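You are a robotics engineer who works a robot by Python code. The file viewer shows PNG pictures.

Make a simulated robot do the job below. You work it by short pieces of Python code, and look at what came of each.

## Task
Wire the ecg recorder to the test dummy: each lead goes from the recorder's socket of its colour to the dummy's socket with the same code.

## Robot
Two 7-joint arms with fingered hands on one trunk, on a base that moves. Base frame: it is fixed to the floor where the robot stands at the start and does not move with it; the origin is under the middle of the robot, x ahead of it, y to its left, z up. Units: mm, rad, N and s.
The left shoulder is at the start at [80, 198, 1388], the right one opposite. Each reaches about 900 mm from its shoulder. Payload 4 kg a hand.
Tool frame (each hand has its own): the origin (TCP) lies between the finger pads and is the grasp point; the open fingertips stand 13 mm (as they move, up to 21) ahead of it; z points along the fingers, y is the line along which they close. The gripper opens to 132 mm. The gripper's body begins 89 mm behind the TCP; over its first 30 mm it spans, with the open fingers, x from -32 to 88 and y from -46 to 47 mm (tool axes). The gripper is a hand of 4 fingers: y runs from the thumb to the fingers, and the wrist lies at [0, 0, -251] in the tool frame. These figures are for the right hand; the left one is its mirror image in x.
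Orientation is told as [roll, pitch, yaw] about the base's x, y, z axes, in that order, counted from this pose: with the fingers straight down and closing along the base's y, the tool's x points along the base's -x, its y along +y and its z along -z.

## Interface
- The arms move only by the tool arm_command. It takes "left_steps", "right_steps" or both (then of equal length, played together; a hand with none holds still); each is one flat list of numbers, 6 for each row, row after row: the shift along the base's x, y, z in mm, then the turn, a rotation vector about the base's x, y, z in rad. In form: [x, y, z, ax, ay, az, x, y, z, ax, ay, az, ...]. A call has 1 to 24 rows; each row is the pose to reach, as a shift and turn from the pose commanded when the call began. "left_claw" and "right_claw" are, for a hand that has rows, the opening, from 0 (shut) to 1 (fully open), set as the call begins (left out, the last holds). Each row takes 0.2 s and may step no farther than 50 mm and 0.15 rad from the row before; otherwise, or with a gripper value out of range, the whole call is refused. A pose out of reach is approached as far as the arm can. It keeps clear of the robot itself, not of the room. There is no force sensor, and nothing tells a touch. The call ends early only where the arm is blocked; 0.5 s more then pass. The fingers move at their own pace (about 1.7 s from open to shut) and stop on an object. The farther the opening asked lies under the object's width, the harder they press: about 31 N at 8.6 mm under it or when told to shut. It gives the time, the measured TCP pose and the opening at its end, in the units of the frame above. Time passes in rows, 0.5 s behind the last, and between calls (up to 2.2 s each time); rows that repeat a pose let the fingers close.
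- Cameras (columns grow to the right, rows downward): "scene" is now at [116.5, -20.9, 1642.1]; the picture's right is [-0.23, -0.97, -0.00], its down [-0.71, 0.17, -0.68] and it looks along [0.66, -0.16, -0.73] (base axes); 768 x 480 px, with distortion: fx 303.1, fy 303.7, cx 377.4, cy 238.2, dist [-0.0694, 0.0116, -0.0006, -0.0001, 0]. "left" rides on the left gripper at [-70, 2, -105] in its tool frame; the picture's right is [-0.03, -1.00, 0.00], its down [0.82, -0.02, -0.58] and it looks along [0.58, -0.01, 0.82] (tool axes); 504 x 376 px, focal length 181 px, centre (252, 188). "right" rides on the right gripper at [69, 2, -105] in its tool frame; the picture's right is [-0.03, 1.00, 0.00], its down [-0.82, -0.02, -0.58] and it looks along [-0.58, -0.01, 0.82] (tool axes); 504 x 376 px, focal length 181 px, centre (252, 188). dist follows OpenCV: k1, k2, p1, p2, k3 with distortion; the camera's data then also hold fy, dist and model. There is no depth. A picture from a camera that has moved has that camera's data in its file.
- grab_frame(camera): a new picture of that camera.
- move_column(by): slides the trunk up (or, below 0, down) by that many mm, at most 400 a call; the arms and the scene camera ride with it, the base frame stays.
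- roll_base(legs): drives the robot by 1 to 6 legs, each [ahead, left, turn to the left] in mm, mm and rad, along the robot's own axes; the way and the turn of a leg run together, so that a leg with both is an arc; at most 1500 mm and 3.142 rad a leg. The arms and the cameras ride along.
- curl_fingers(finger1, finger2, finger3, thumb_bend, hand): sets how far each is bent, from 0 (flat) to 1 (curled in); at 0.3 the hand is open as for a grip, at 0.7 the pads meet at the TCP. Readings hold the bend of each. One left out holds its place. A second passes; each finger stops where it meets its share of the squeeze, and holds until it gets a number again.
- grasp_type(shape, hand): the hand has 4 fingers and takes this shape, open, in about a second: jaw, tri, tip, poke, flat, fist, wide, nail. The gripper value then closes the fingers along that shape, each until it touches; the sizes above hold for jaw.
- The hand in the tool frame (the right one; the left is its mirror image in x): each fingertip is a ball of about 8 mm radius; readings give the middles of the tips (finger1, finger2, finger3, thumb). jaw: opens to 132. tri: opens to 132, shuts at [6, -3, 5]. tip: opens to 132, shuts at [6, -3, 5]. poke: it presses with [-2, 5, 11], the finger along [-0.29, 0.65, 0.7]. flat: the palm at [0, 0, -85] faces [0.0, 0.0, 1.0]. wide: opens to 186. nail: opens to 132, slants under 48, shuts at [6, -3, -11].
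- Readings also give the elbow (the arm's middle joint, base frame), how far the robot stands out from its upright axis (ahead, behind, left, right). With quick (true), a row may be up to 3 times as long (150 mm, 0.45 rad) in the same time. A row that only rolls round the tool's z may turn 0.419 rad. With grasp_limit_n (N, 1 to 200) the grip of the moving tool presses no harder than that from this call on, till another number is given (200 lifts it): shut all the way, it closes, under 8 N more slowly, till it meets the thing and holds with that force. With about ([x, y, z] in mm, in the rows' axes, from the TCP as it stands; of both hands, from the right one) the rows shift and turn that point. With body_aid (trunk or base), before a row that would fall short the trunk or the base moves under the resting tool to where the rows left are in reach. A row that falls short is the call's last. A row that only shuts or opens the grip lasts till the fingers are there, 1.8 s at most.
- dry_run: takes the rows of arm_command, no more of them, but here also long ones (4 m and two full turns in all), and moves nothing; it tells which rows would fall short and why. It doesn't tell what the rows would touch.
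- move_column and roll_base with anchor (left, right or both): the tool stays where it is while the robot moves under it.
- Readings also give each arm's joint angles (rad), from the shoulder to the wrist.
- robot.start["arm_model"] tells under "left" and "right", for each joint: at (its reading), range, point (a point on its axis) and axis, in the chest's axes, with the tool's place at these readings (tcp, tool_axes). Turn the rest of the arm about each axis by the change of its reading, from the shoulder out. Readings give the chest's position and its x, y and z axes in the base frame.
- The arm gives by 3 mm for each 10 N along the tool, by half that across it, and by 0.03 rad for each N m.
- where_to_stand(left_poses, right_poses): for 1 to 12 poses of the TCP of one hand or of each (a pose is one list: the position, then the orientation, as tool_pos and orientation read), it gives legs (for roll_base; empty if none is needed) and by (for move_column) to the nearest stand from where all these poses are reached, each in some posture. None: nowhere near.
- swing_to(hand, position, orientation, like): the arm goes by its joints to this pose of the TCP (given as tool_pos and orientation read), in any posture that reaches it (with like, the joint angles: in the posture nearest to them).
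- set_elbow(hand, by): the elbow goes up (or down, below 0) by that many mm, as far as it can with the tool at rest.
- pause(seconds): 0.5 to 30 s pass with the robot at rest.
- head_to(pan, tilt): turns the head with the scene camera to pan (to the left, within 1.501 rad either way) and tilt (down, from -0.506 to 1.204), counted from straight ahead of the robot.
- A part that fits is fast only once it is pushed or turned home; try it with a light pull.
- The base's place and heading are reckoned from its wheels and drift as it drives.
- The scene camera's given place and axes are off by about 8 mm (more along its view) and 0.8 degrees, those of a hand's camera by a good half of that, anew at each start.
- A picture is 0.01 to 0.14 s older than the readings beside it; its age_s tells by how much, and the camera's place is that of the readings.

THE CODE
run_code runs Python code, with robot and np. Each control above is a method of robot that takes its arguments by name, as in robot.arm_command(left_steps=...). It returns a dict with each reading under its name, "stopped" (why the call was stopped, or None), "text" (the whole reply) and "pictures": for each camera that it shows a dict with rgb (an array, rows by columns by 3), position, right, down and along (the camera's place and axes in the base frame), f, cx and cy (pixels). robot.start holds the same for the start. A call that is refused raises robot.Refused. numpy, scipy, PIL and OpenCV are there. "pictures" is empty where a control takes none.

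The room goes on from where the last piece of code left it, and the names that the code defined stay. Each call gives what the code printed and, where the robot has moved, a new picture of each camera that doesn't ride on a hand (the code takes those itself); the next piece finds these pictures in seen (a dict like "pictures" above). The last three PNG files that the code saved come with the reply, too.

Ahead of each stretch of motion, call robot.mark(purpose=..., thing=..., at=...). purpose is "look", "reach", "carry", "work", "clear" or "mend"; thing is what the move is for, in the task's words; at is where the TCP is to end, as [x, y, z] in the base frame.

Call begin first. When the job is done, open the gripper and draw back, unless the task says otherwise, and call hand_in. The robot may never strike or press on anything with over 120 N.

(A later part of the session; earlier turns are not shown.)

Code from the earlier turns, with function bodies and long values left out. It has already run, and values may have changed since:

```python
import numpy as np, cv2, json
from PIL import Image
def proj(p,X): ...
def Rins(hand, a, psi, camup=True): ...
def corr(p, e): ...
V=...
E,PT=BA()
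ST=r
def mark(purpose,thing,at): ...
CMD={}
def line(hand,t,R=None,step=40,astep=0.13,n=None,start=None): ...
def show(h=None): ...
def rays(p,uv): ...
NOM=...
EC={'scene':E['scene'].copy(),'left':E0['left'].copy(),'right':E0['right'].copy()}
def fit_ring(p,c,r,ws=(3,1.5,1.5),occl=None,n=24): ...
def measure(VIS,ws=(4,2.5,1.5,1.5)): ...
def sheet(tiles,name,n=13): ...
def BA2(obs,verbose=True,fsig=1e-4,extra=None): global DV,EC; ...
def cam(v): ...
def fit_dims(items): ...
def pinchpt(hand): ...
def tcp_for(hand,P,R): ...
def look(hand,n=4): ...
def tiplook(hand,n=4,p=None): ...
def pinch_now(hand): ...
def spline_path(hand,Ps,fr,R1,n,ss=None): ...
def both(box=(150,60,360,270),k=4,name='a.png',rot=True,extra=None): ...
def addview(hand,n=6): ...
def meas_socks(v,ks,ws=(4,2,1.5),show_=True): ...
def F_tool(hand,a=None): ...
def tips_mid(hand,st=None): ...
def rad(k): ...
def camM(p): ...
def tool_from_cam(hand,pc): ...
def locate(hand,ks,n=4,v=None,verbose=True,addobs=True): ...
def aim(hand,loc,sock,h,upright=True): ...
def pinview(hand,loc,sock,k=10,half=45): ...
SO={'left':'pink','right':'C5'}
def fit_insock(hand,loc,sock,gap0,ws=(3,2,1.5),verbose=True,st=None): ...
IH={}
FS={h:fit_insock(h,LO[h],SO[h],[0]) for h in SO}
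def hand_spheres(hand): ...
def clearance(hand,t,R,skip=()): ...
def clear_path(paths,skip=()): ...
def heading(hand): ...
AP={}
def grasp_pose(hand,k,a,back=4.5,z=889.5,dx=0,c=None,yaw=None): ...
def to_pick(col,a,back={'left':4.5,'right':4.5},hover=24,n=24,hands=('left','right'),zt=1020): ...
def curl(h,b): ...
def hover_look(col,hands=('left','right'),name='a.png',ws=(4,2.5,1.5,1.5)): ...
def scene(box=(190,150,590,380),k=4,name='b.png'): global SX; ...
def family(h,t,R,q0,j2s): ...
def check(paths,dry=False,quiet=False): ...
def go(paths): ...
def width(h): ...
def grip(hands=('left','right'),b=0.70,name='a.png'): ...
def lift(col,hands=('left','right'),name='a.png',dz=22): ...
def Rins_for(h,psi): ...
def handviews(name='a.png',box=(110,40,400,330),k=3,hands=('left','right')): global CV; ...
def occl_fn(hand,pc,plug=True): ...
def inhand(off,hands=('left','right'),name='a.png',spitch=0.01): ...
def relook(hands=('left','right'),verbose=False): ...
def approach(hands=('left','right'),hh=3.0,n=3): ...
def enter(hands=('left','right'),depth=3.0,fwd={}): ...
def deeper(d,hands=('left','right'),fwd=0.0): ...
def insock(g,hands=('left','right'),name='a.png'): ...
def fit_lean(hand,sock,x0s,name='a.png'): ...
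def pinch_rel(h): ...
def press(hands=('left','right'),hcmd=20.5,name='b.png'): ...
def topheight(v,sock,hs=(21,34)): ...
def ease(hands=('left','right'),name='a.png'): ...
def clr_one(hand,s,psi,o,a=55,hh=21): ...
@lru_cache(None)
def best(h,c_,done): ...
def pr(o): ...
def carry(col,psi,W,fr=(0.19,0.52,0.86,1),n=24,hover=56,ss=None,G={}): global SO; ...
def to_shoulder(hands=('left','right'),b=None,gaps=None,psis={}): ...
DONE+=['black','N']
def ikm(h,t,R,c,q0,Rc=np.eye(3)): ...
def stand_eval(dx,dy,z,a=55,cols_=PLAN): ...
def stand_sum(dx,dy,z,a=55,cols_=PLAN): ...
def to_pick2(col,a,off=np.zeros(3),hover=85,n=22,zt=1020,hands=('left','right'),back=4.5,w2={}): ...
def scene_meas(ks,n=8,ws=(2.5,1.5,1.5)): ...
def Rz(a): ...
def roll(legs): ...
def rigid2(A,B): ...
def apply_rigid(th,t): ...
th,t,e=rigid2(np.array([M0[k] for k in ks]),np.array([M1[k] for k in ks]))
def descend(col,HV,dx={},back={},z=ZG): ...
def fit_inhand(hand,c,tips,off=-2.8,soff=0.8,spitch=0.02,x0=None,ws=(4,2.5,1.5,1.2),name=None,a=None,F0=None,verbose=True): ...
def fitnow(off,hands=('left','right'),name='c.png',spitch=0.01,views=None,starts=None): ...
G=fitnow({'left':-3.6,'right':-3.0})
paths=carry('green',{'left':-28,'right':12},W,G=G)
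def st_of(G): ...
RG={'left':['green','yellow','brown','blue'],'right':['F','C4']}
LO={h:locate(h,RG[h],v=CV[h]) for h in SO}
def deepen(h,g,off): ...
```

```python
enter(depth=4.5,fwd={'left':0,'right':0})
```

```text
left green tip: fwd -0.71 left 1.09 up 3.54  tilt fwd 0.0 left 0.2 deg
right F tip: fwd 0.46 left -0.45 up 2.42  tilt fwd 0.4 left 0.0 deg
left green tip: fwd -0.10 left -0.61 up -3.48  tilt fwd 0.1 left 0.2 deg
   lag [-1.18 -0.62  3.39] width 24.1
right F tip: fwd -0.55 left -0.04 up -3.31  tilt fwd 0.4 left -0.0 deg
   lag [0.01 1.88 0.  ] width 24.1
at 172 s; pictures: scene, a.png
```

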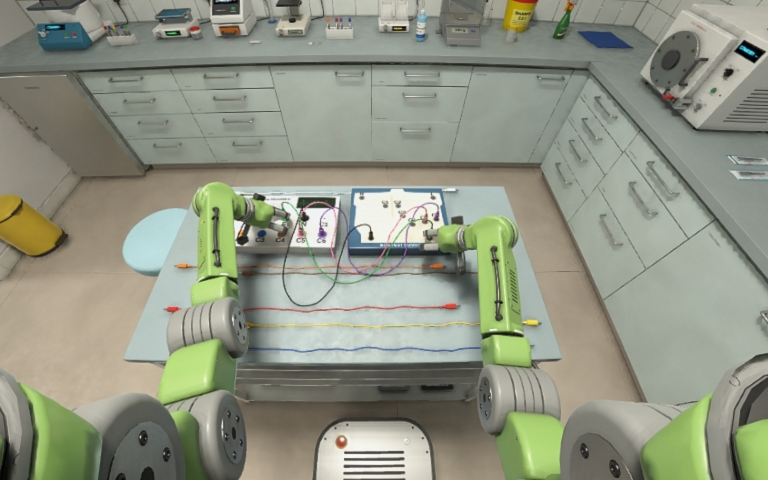

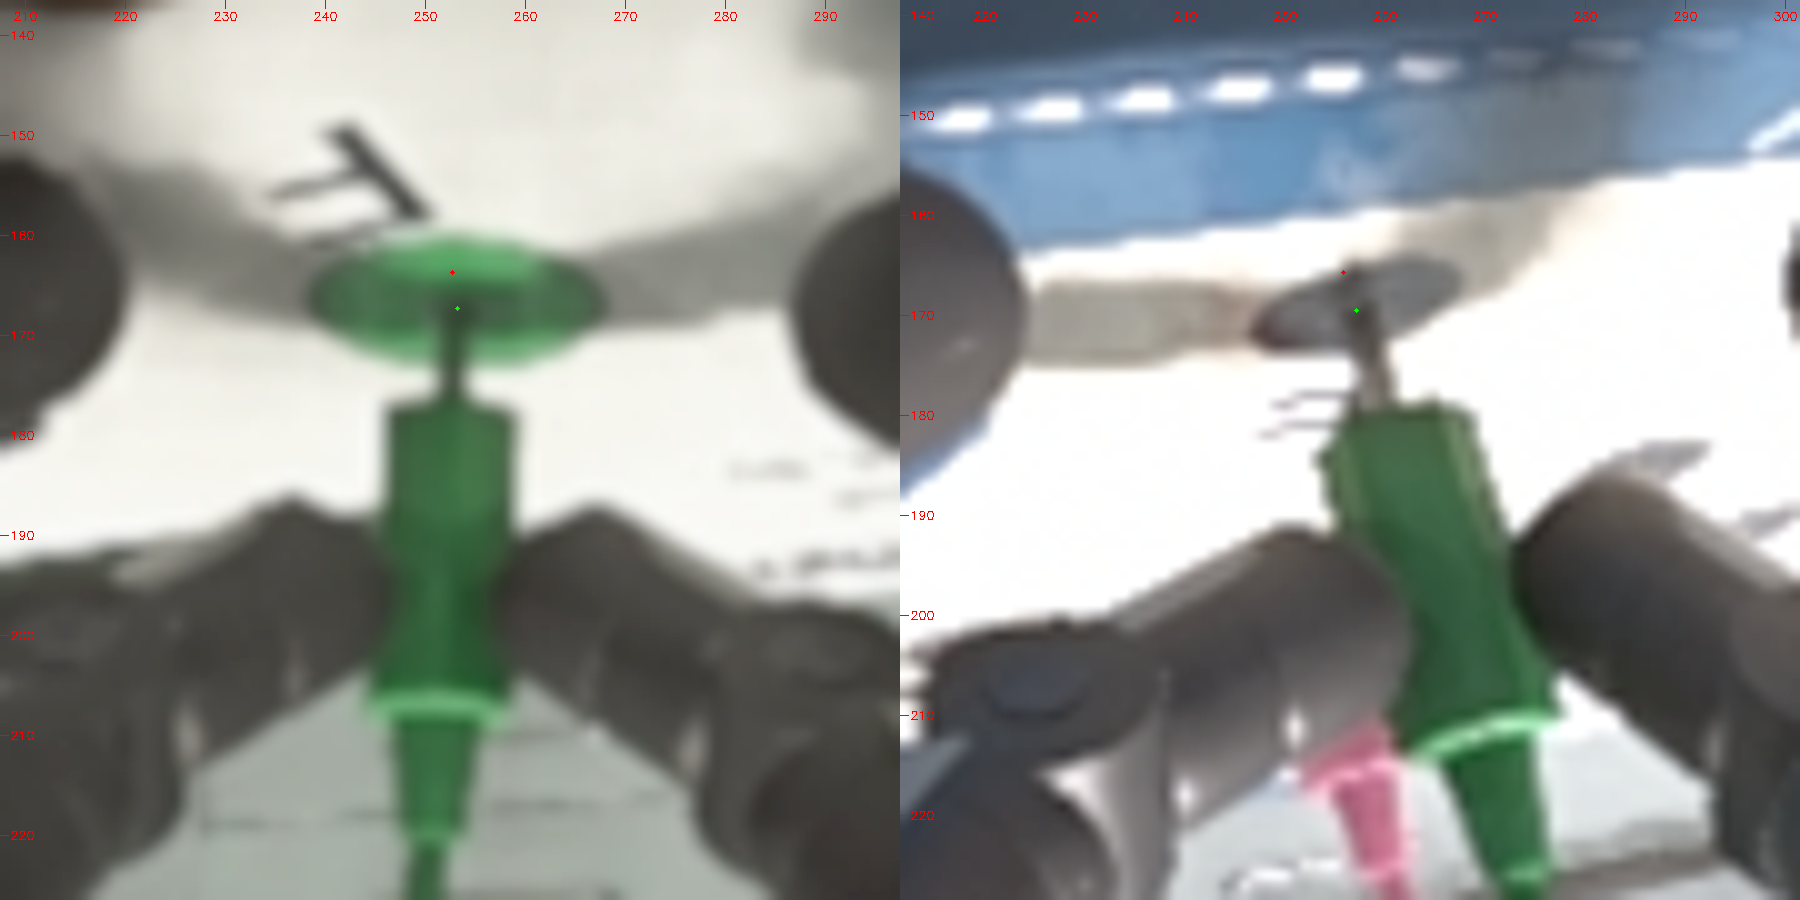

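```python
def insock(g,hands=('left','right'),name='a.png'):
    for h in hands: FS[h]=fit_insock(h,LO[h],SO[h],g[h] if isinstance(g,dict) else g)
    Image.fromarray(np.hstack([FS[h]['im'] for h in hands])).save(name)
def tipgap(h): return 14+(LO[h]['t']+LO[h]['R']@IH[h]['tip']-PT['s_'+SO[h]])[2]
deeper(4.2,fwd=0.4); GAP={h:tipgap(h) for h in SO}; print(GAP); insock(GAP)
```

```text
left green tip: fwd -0.20 left -0.28 up -7.20  tilt fwd 0.2 left 0.1 deg
   lag [-1.48 -0.08  3.84] width 24.1
right F tip: fwd 0.30 left -0.19 up -5.21  tilt fwd 0.5 left -0.0 deg
   lag [0.45 1.91 2.27] width 24.5
{'left': np.float64(6.796776914336078), 'right': np.float64(8.79413934276647)}
left green gap 7.30 pitch,yaw,roll [-0.08 -0.1  11.15] side 0.63 | pinch fwd -4.3 left 0.2 up 24.3 width 24.1
right F gap 9.75 pitch,yaw,roll [-0.11  1.02 -8.23] side -0.14 | pinch fwd -2.8 left 2.5 up 24.9 width 24.5
at 173 s; pictures: scene, a.png
```

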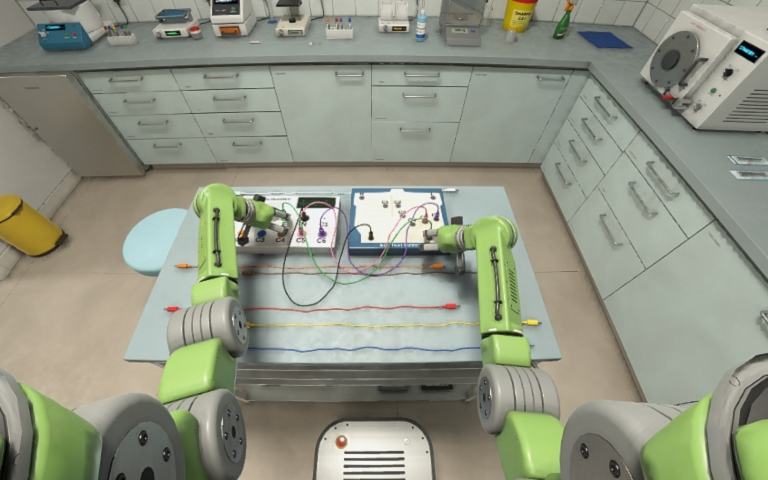

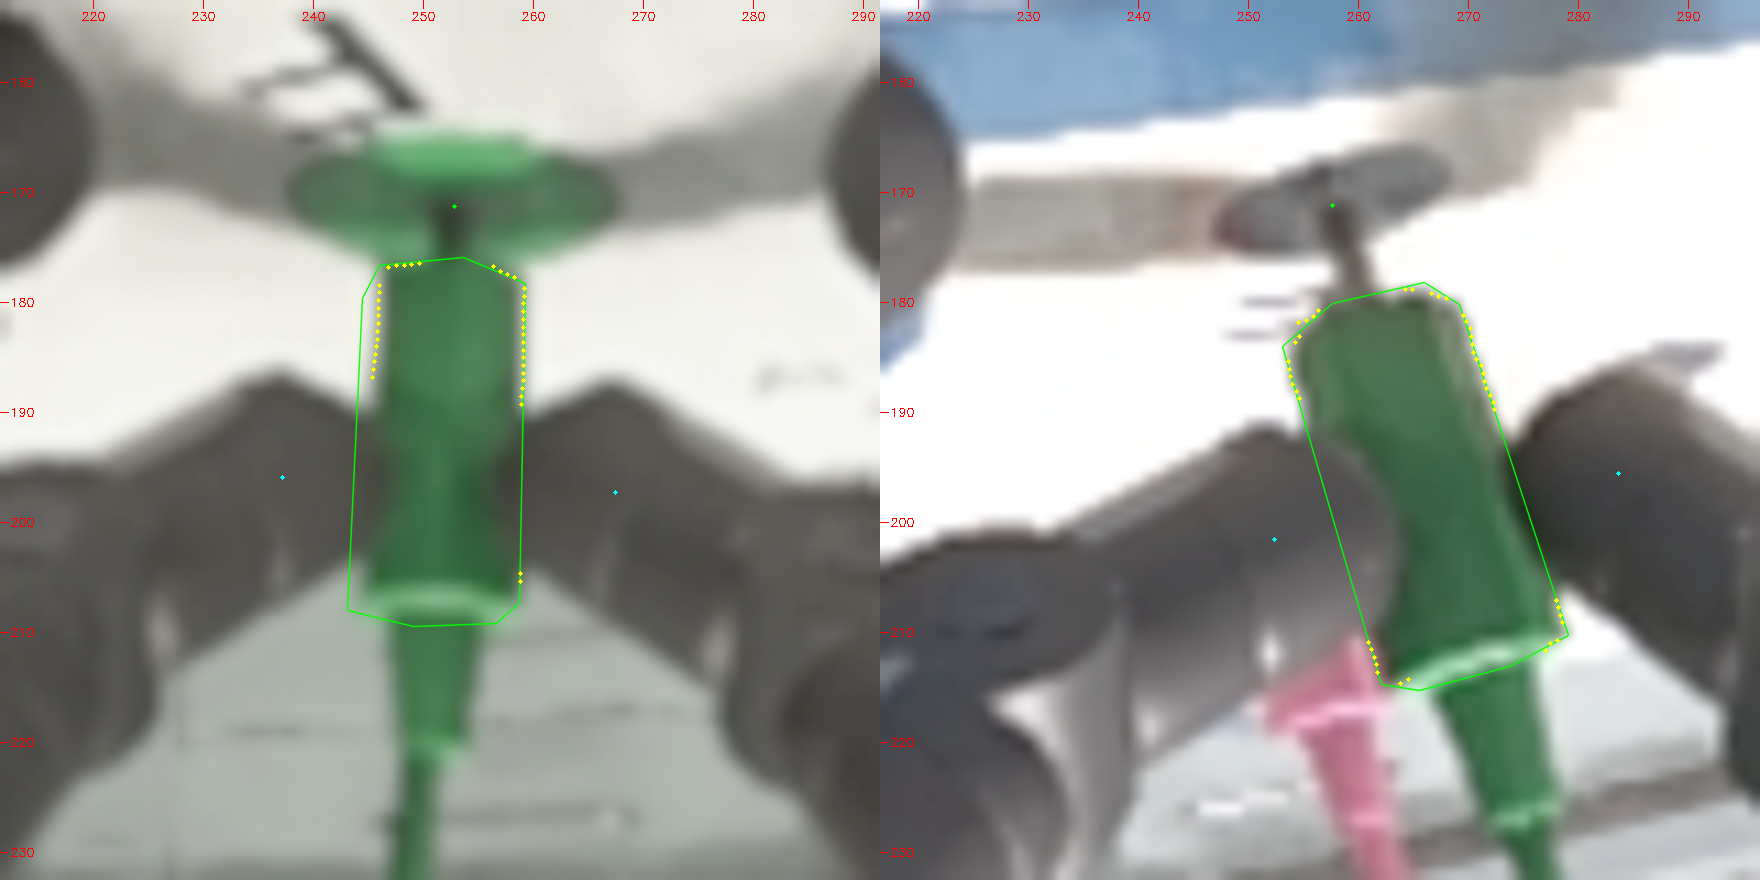

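```python
def to_shoulder(hands=('left','right'),b=None,gaps=None,psis={}):
    paths={}; gaps={h:(gaps or {}).get(h,FS[h]['gap']) for h in hands}
    for h in hands:
        fw=heading(h); psi=np.radians(psis[h]) if h in psis else np.arctan2(fw[1],fw[0]); R=Rins(h,AP[h] if b is None else np.radians(90-b),psi)
        bias=np.clip((LO[h]['t']-CMD[h][0])*[1,1,0],-2,2)+[0,0,0.9]
        P=PT['s_'+SO[h]]+[0,0,gaps[h]+25+7.5]
        paths[h]=line(h,P-R@(pinchpt(h)+[0,0,0.7])-bias,R,step=12,astep=0.09)
        if len(paths[h])<2: paths[h]=line(h,*paths[h][-1],n=2)
    assert check(paths,quiet=True)
    mark('work','plugs of the %s lead'%SO['left'],paths[hands[0]][-1][0])
    for h in hands: curl(h,0.645); IH.pop(h,None)
    go(paths); relook(hands)
    for h in hands: print(h,'pinch',pinch_rel(h)[1])
    insock({h:[gaps[h]-1.5,gaps[h],gaps[h]+1.5] for h in hands},hands)
to_shoulder(b=33,psis={'right':15})
```

```text
left pinch [ 0.94  0.71 41.52]
right pinch [-0.88 -0.3  41.77]
left green gap 7.29 pitch,yaw,roll [ 0.02 -1.61  1.25] side 0.12 | pinch fwd 0.6 left 0.5 up 41.4 width 35.3
right F gap 8.35 pitch,yaw,roll [  0.02  -0.47 -25.3 ] side 0.20 | pinch fwd -1.1 left 0.3 up 42.0 width 35.8
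at 176 s; pictures: scene, a.png
```

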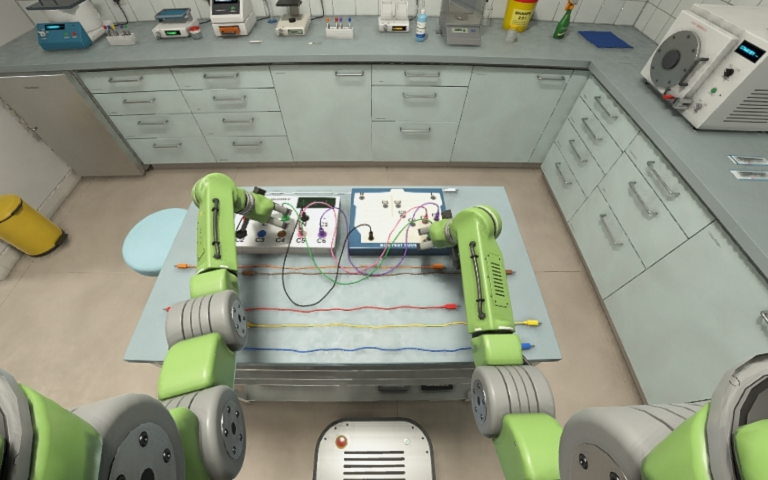

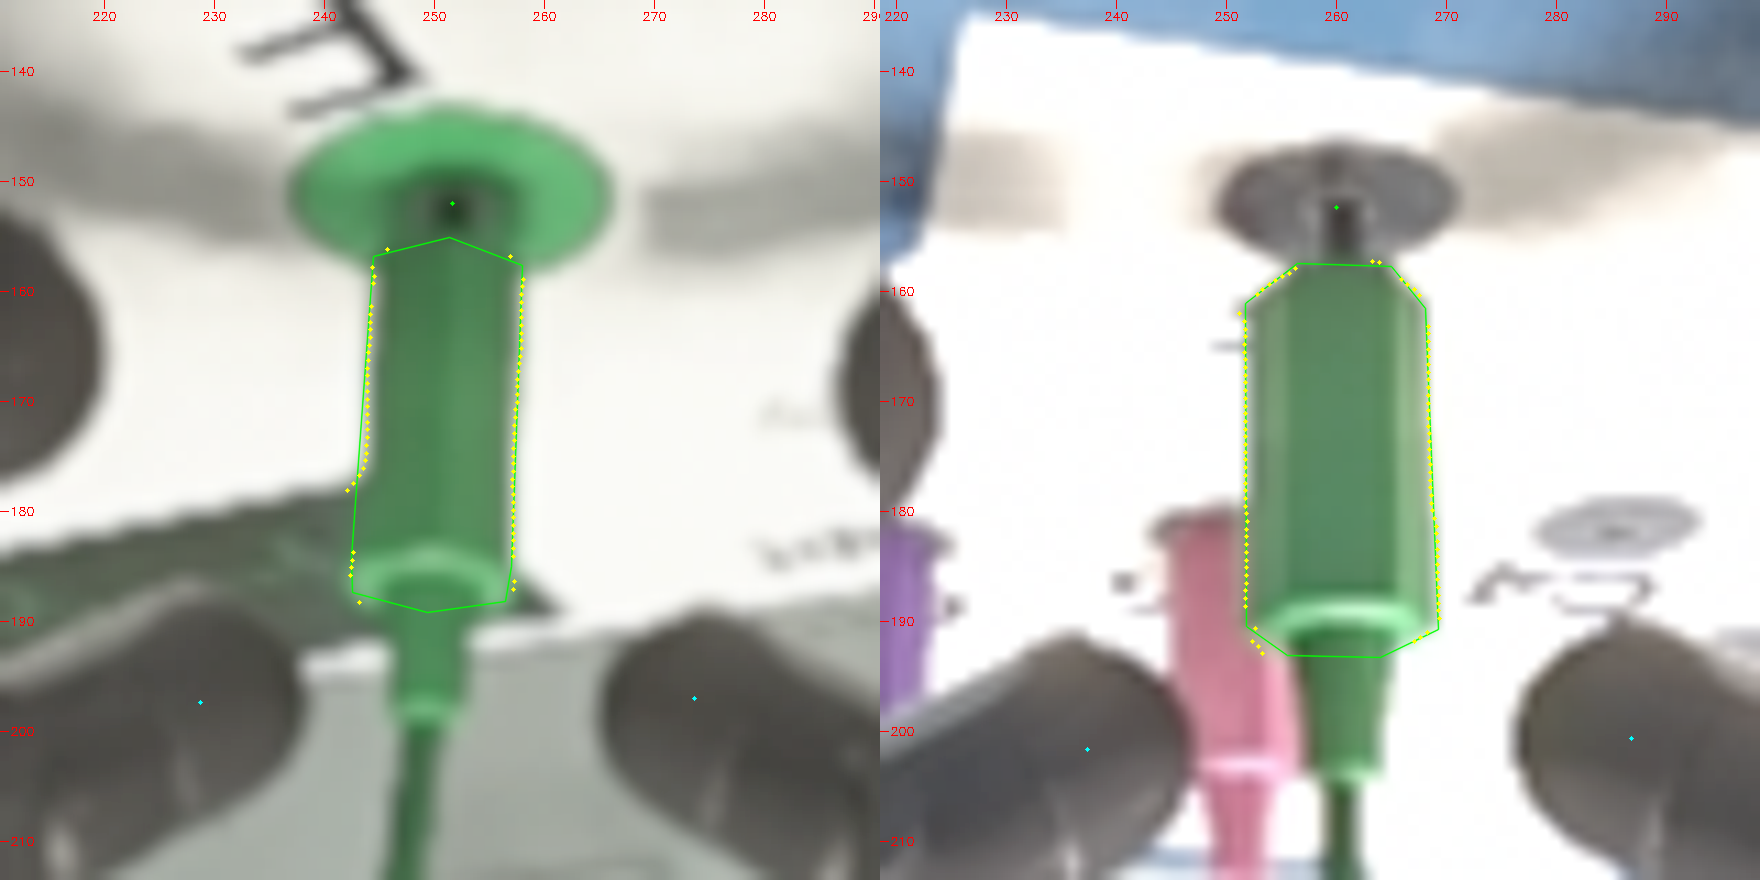

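```python
press()
print([topheight(LO[h]['v'],SO[h]) for h in SO])
```

```text
[18.6, 18.2]
left pinch [ 1.15 -0.01 30.35] lag 12.1
right pinch [-0.52 -0.14 29.42] lag 9.0
left green gap -0.21 pitch,yaw,roll [-0.09 -0.44  0.78] side -0.25 | pinch fwd 1.6 left -0.4 up 30.4 width 18.3
right F gap -0.48 pitch,yaw,roll [27.01  0.65 -2.69] side 0.29 | pinch fwd -1.0 left -0.4 up 29.6 width 18.6
[25.3, 26.3]
at 180 s; pictures: scene, b.png
```

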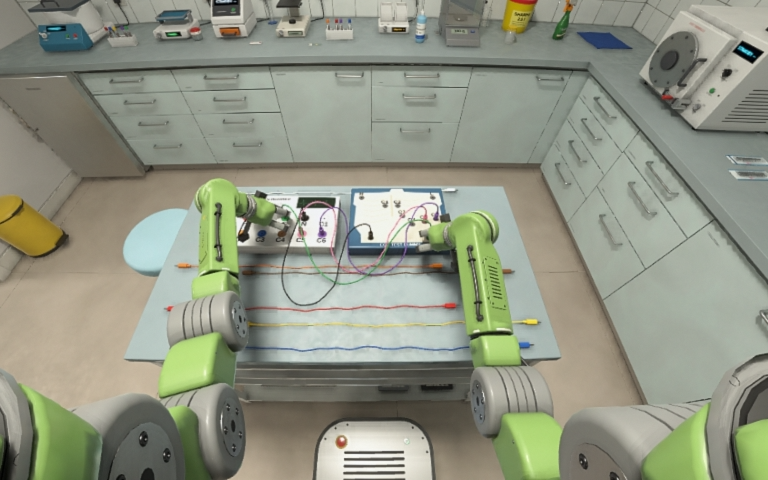

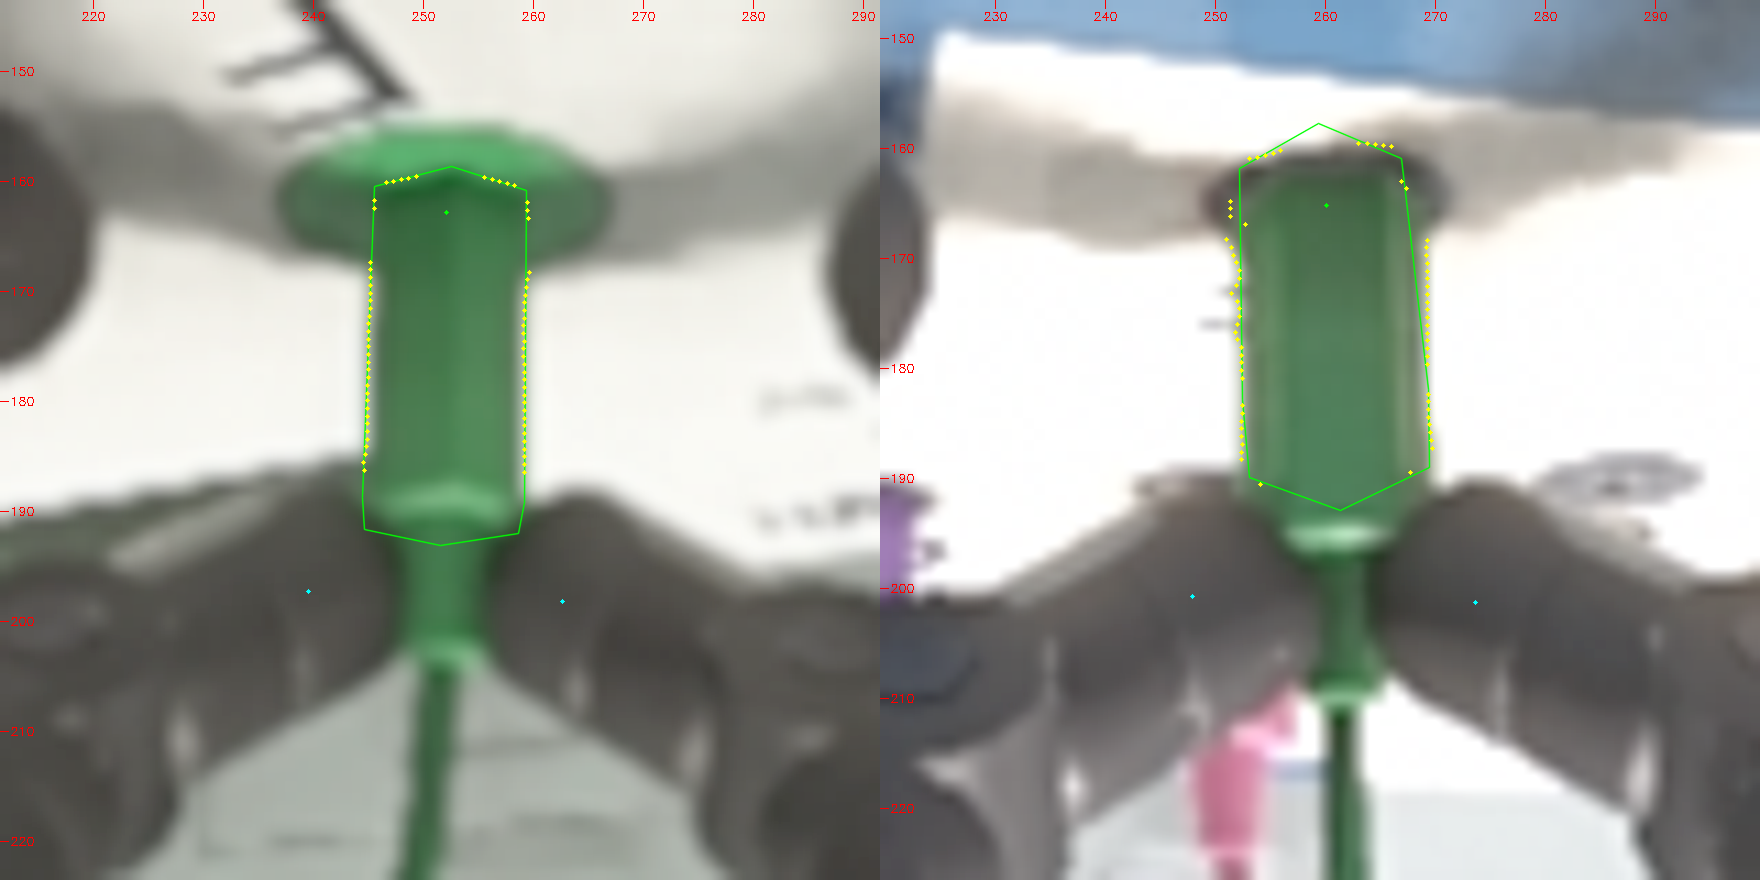

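```python
ease()
```

```text
pressed [25.3, 26.3]
pulled [25.1, 26.7] [array([ 0.61, -1.04, 34.91]), array([ 0.3 , -0.47, 32.58])]
at 182 s; pictures: scene, a.png
```

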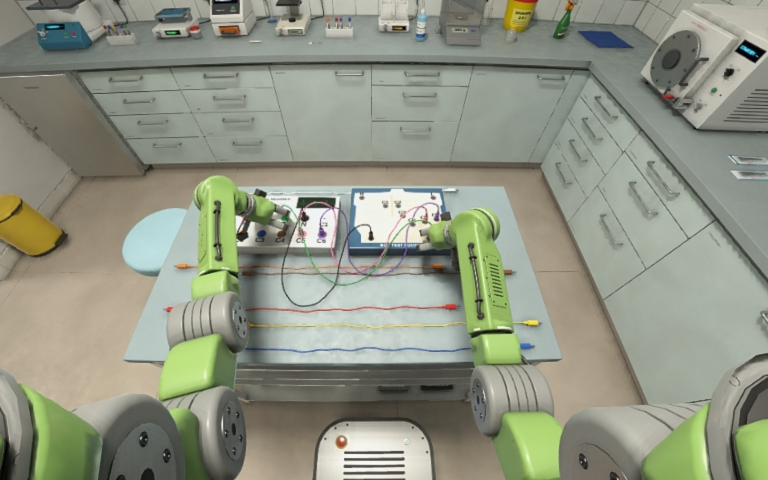

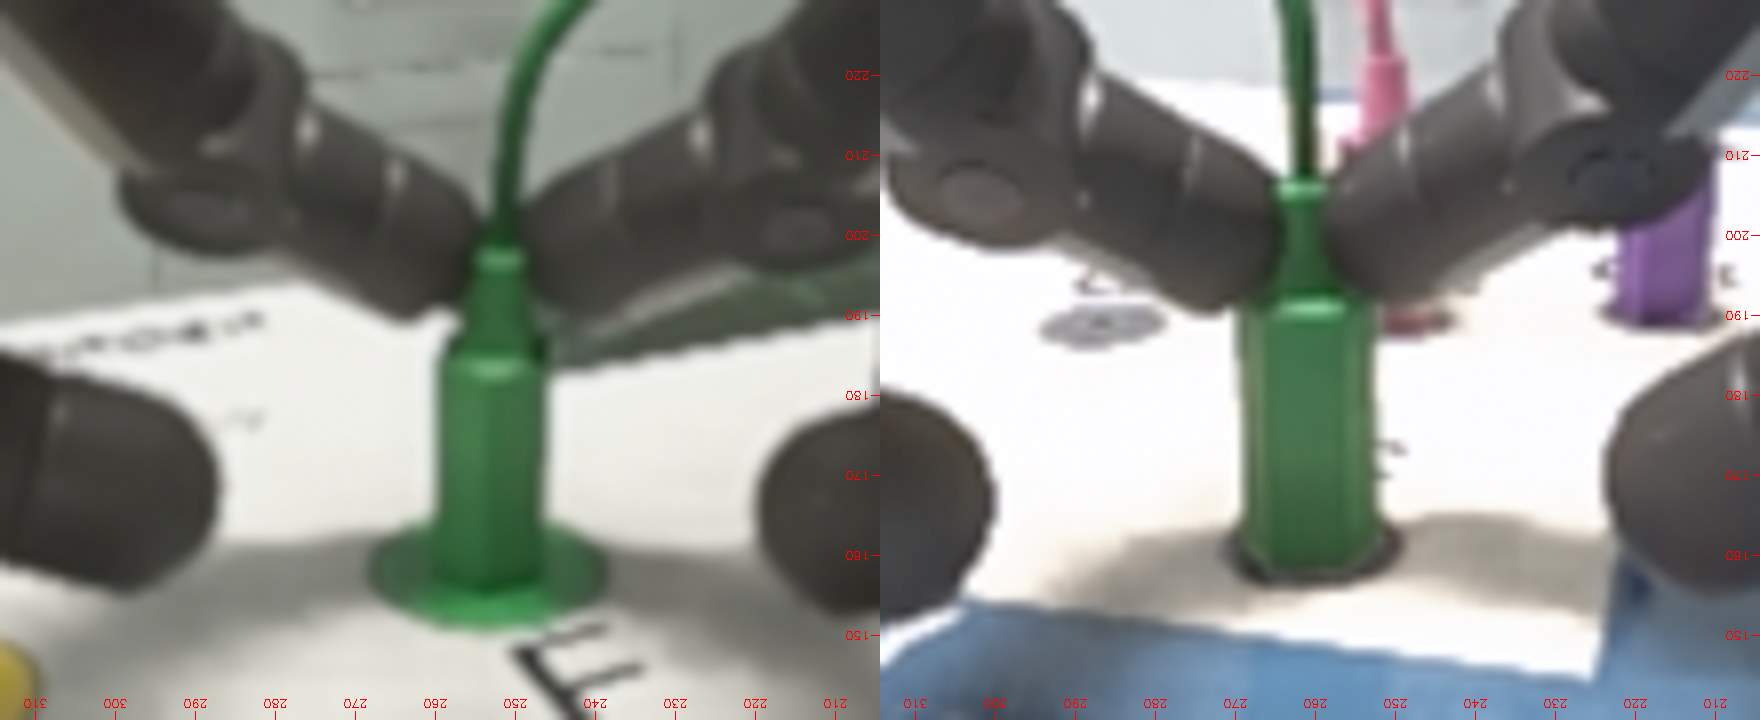

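```python
ks=[k for k in V if k[0]=='R' and k[1:].isdigit()]; print(ks[-14:])
def side_rect(v,sock,P=None,k=16,dist=0):
    c=cam(v); S_=PT['s_'+sock] if P is None else P; d=c['position']-S_; d[2]=0; d/=np.linalg.norm(d); sd=np.cross([0,0,1.],d)
    H=np.arange(42,-8,-1/k); Wd=np.arange(-13,13,1/k); X=S_+d*dist+Wd[None,:,None]*sd+H[:,None,None]*np.array([0,0,1.])
    uv=proj(c,X.reshape(-1,3)).astype(np.float32).reshape(X.shape[:2]+(2,)); a=cv2.remap(c['rgb'],uv[...,0],uv[...,1],cv2.INTER_CUBIC); a=(255*(a/255.)**0.7).astype(np.uint8)
    for hh in(0,25,36): y=int((42-hh)*k); cv2.line(a,(0,y),(70,y),(255,0,0),1); cv2.line(a,(a.shape[1]-70,y),(a.shape[1],y),(255,0,0),1)
    cv2.putText(a,v+sock,(2,14),0,0.5,(255,0,0),1); return a
inv=lambda P: Rz(-th)@(P-t_) 
t_=np.array([-0.29,-2.06,0]); th=0.0026324821
tiles=[side_rect('R26','C5',inv(PT['s_C5']),k=14),side_rect('R53','C6',inv(PT['s_C6']),k=14),side_rect('R70','N',inv(PT['s_N']),k=14),side_rect(ks[-2],'F',k=14),side_rect(ks[-1],'F',k=14)]
Image.fromarray(np.hstack(tiles)).save('a.png')
```

```text
['R62', 'R64', 'R66', 'R68', 'R70', 'R72', 'R74', 'R76', 'R78', 'R80', 'R82', 'R84', 'R86', 'R88']
at 182 s; pictures: a.png
```

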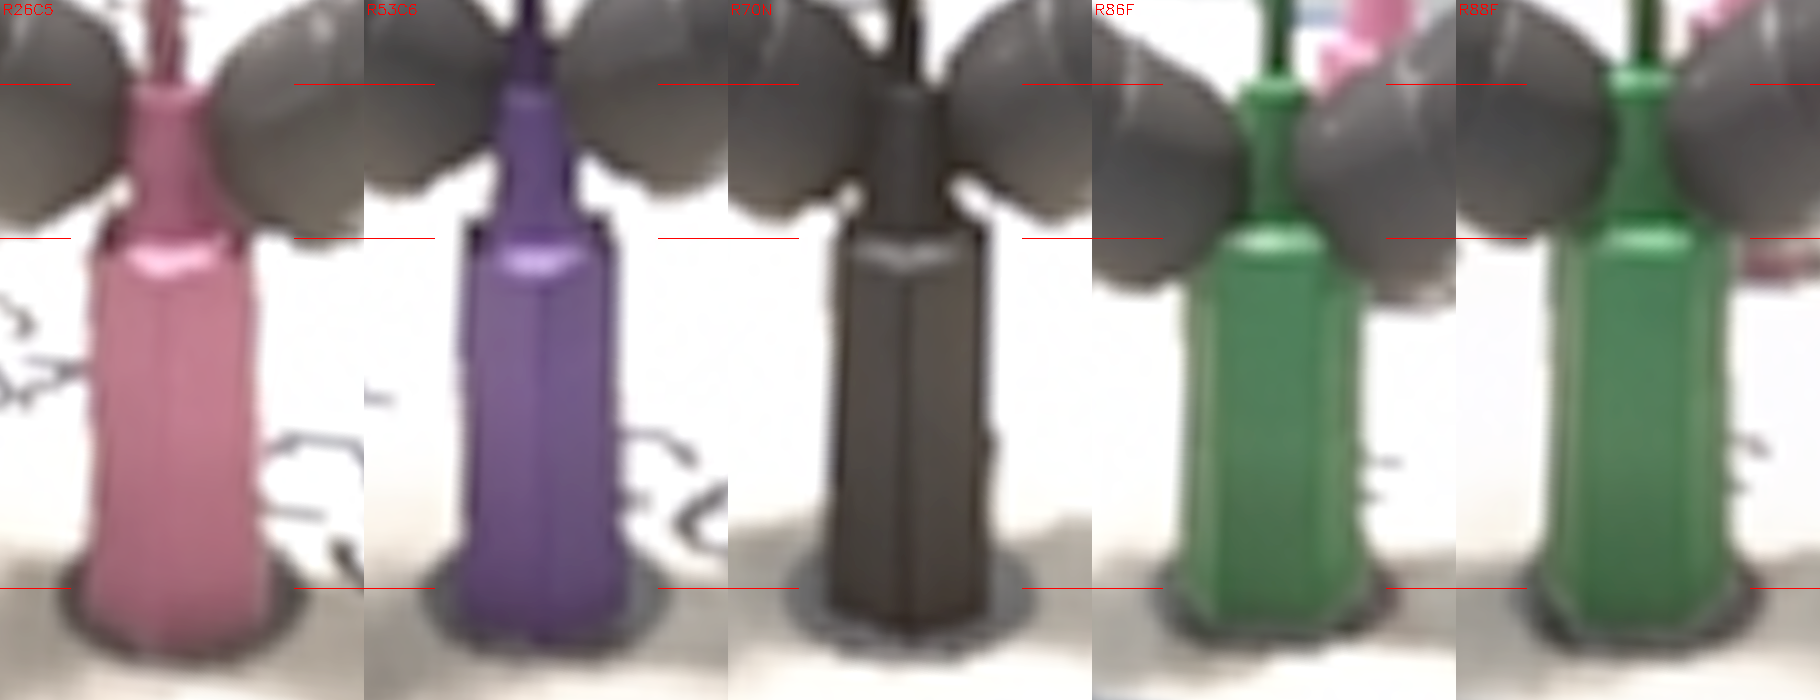

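```python
go({'right':line('right',CMD['right'][0]+[0,0,3],n=2)}); relook(('right',))
print(topheight(LO['right']['v'],'F'),pinch_rel('right')[1],width('right'))
tiles=tiles[2:]+[side_rect(LO['right']['v'],'F',k=14)]
Image.fromarray(np.hstack(tiles)).save('a.png')
```

```text
26.1 [ 0.78 -0.19 34.77] 18.027756377319946
at 183 s; pictures: scene, a.png
```

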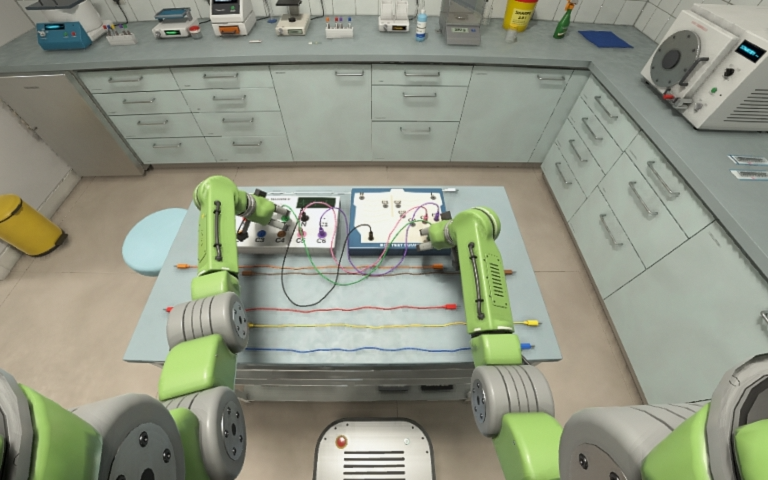

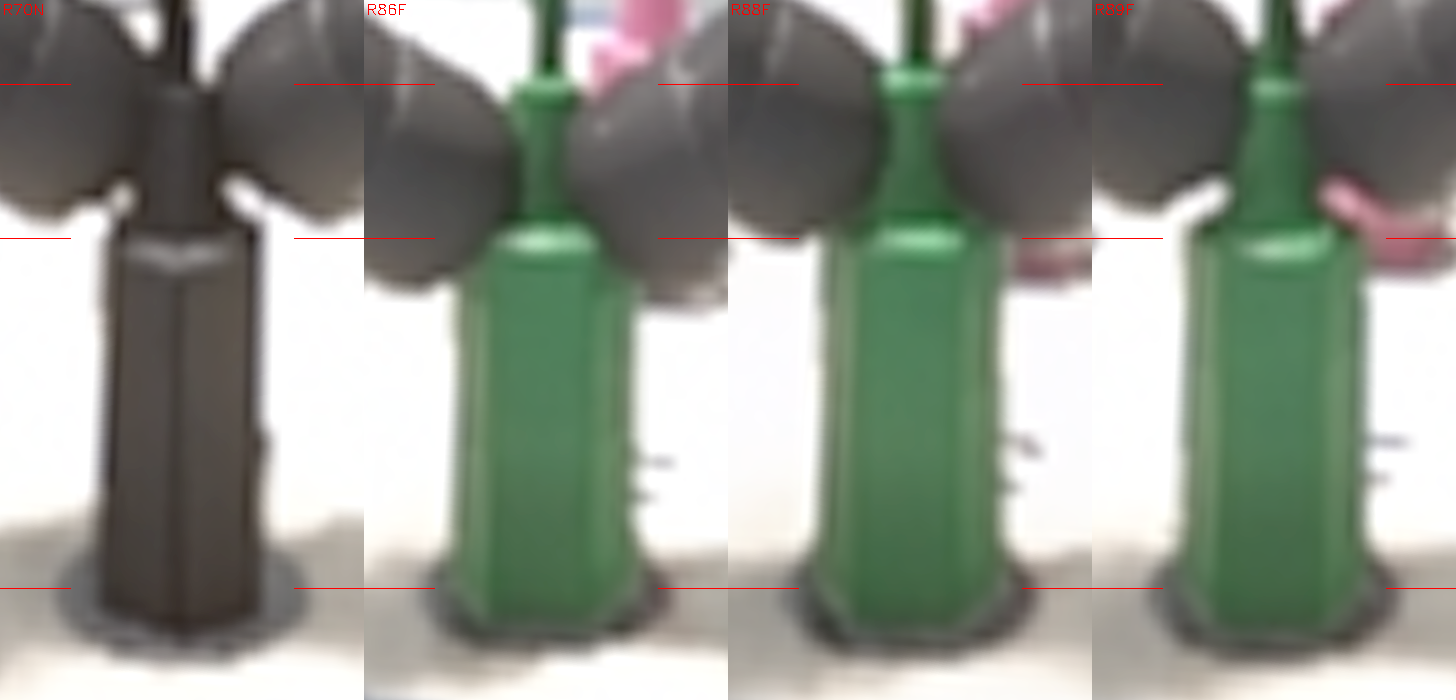

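```python
DONE+=['green','F']
for a in(55,58):
    paths=to_pick('yellow',np.radians(a),n=22)
    clear_path(paths,skip=('green','F')); print(check(paths))
```

```text
left {'table': '25@21', 'box': '32@0', 'plugs': '38@0'}
right {'table': '25@21', 'box': '35@0', 'plugs': '63@0'}
hands apart 227
left 22 step 24 0.130 ik 0.4 min [-0.23 -0.65  0.8   0.65 -0.18 -2.4  -2.23] max [ 0.32  0.22  1.28  1.26  0.87 -1.52 -1.9 ] end [-0.23 -0.56  0.99  1.11 -0.18 -2.17 -2.21] | trunk margin 32 row 15
right 22 step 26 0.139 ik 0.4 min [ 0.02 -0.66  0.97  0.98 -0.39 -2.31 -2.61] max [ 0.09 -0.36  1.42  1.29  0.64 -1.46 -1.46] end [ 0.04 -0.59  0.97  1.15 -0.39 -1.82 -2.57] | trunk margin 11 row 17
True
left {'table': '25@21', 'box': '32@0', 'plugs': '38@0'}
right {'table': '25@21', 'box': '35@0', 'plugs': '63@0'}
hands apart 210
left 22 step 24 0.133 ik 0.4 min [-0.26 -0.64  0.8   0.65 -0.22 -2.4  -2.19] max [ 0.32  0.22  1.28  1.23  0.87 -1.52 -1.89] end [-0.26 -0.54  0.98  1.06 -0.22 -2.19 -2.17] | trunk margin 34 row 15
right 22 step 26 0.142 ik 0.4 min [ 0.02 -0.66  0.97  0.98 -0.44 -2.32 -2.57] max [ 0.07 -0.36  1.42  1.26  0.63 -1.46 -1.45] end [ 0.02 -0.58  0.97  1.11 -0.44 -1.83 -2.52] | trunk margin 13 row 17
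True
at 183 s; pictures: none, as the robot has not moved
```

```python
def release_and_reach(old,col,paths):
    assert check(paths,quiet=True)
    mark('clear','%s lead'%old,list(paths.values())[0][2][0])
    for h in paths: curl(h,0.65)
    mark('reach','plugs of the %s lead'%col,list(paths.values())[0][-1][0]); go(paths)
paths=to_pick('yellow',np.radians(57),n=22,hover=20)
release_and_reach('green','yellow',paths)
HV=hover_look('yellow'); show()
for h in HV: print(h,'lateral',(HV[h][0]-HV[h][2]-pinch_now(h))[0])
```

```text
left p_yellowL shift [-0.34  1.16  0.  ] yaw 91.1 res 0.20 n 76 bias [0.22 0.07 1.  ]
right p_yellowR shift [-2.05 -0.1   0.  ] yaw -94.2 res 0.33 n 83 bias [-0.89  0.44 -0.05]
left t [705.27 132.33 928.4 ] err [0.6  0.37 1.08] [ 1.17 -1.63 -3.95] q [-0.243, -0.559, 0.993, 1.061, -0.22, -2.155, -2.19] 
   w 40.4 [0.62, 0.65, 0.65, 0.4] [[-17.9, 27.1, -11.5], [17.4, 16.1, 4.3], [17.8, -16.4, 6.1], [-17.4, -28.2, -11.1]]
right t [ 701.04 -613.3   926.9 ] err [-1.68  1.23 -0.42] [-0.17  1.63  4.06] q [0.019, -0.595, 0.99, 1.098, -0.428, -1.813, -2.525] 
   w 41.3 [0.62, 0.65, 0.65, 0.4] [[18.5, 27.8, -10.1], [-17.6, 16.9, 5.2], [-18.0, -17.2, 5.0], [17.7, -29.2, -10.6]]
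left lateral -0.5741289588834206
right lateral -1.1550631510173162
at 191 s; pictures: scene, a.png
```

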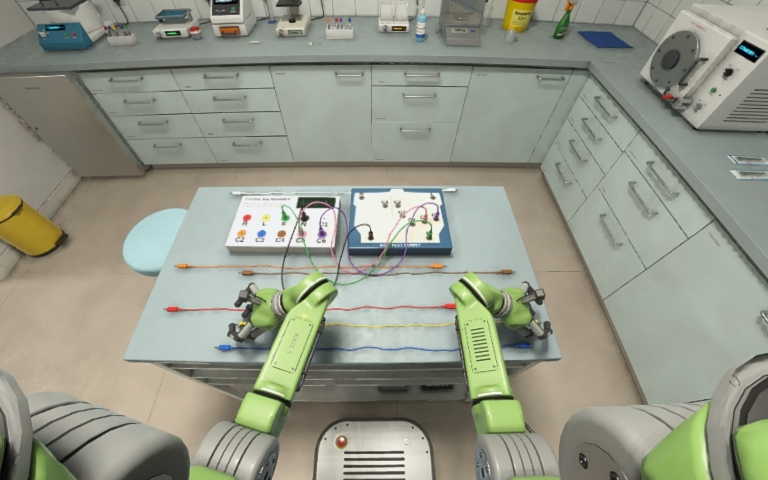

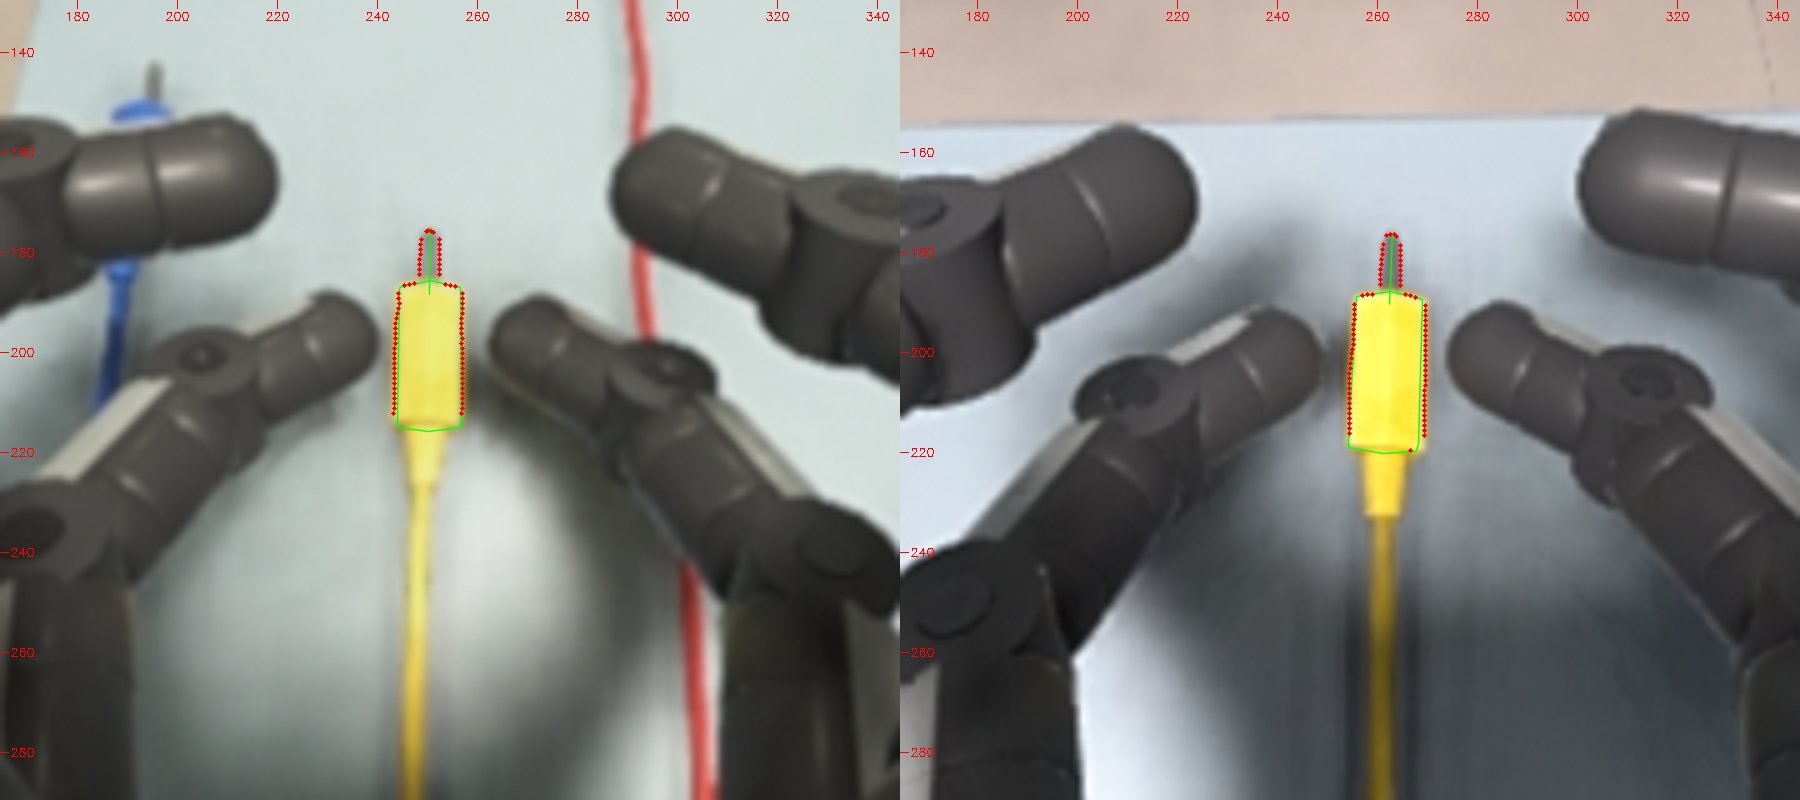

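```python
def centring(col,hands=('left','right'),name='a.png'):
    out={};ims=[]
    for h in hands:
        c=tiplook(h); g=fit_inhand(h,c,tips_mid(h),off=-3,soff=0.2,spitch=0.01,a=AP[h],x0=np.array([3.5,0,-3,0,0,0]),verbose=False)
        P=g['c']-g['F'][:,0]*g['x'][0]; out[h]=(P[1],g['x'][0]); ims.append(g['im']); print(h,'plug y in tool %.2f along %.1f yaw %.1f'%(P[1],g['x'][0],np.degrees(g['x'][4])),tips_mid(h).tolist())
    Image.fromarray(np.hstack(ims)).save(name); return out
descend('yellow',HV,back={'right':5.0},z={'left':889.0,'right':888.9}); CE=centring('yellow')
```

```text
down {'left': [0.9, 0.0, 0.9], 'right': [-0.3, -0.3, 1.5]}
left plug y in tool 0.76 along 4.1 yaw -0.6 [[17.4, 16.1, 4.3], [17.8, -16.4, 6.1]]
right plug y in tool 0.95 along 4.3 yaw 0.3 [[-17.8, 15.0, 4.6], [-18.0, -15.9, 5.0]]
at 193 s; pictures: scene, a.png
```

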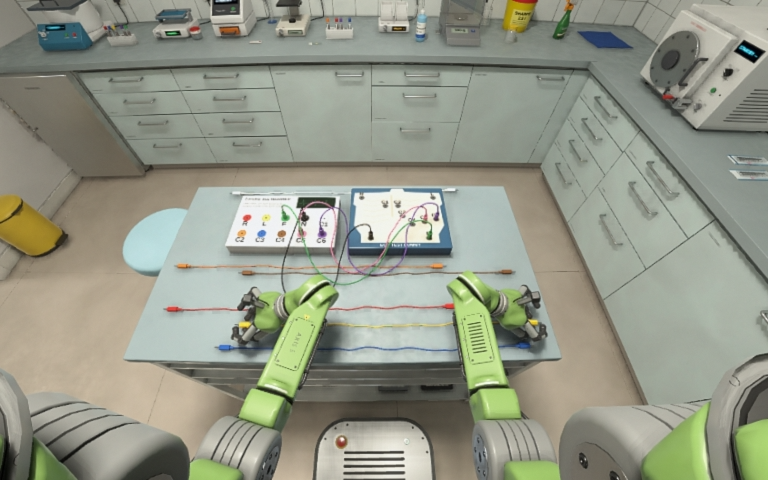

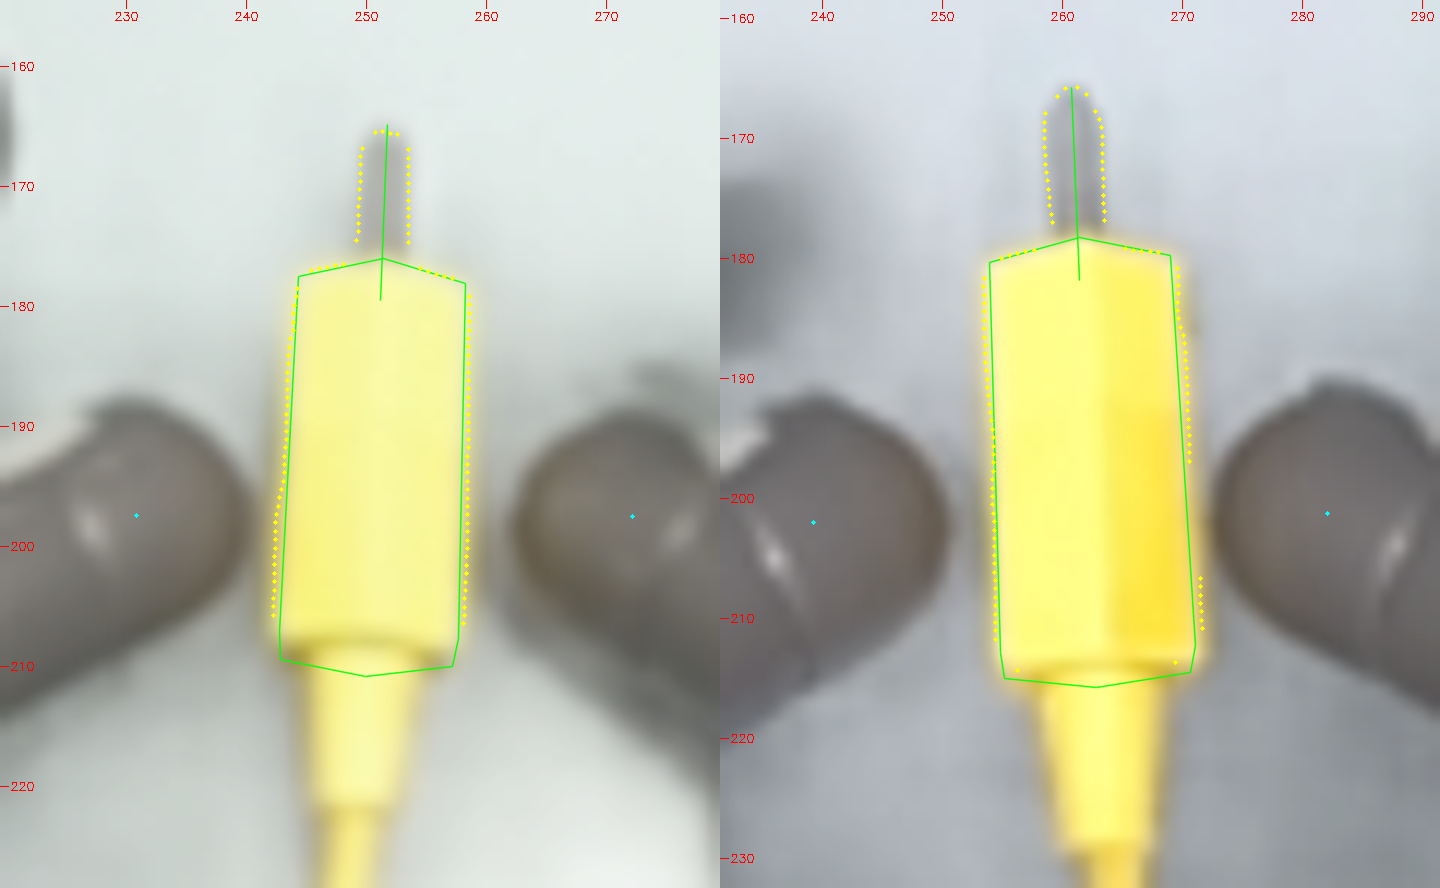

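```python
grip(name='b.png'); GST=ST
assert all(22<width(h)<27.5 for h in CMD)
lift('yellow')
```

```text
left width 23.7 [[17.8, 12.2, 6.6], [17.8, -11.5, 7.3]] err [0.8  0.52 2.28]
right width 22.9 [[-17.9, 11.4, 7.7], [-17.2, -11.5, 7.4]] err [-1.1  -0.01  2.57]
left width 23.7 [[17.8, 12.2, 6.6], [17.8, -11.5, 7.3]]
right width 22.3 [[-17.9, 11.4, 7.7], [-18.3, -10.9, 6.9]]
at 197 s; pictures: scene, b.png, a.png
```

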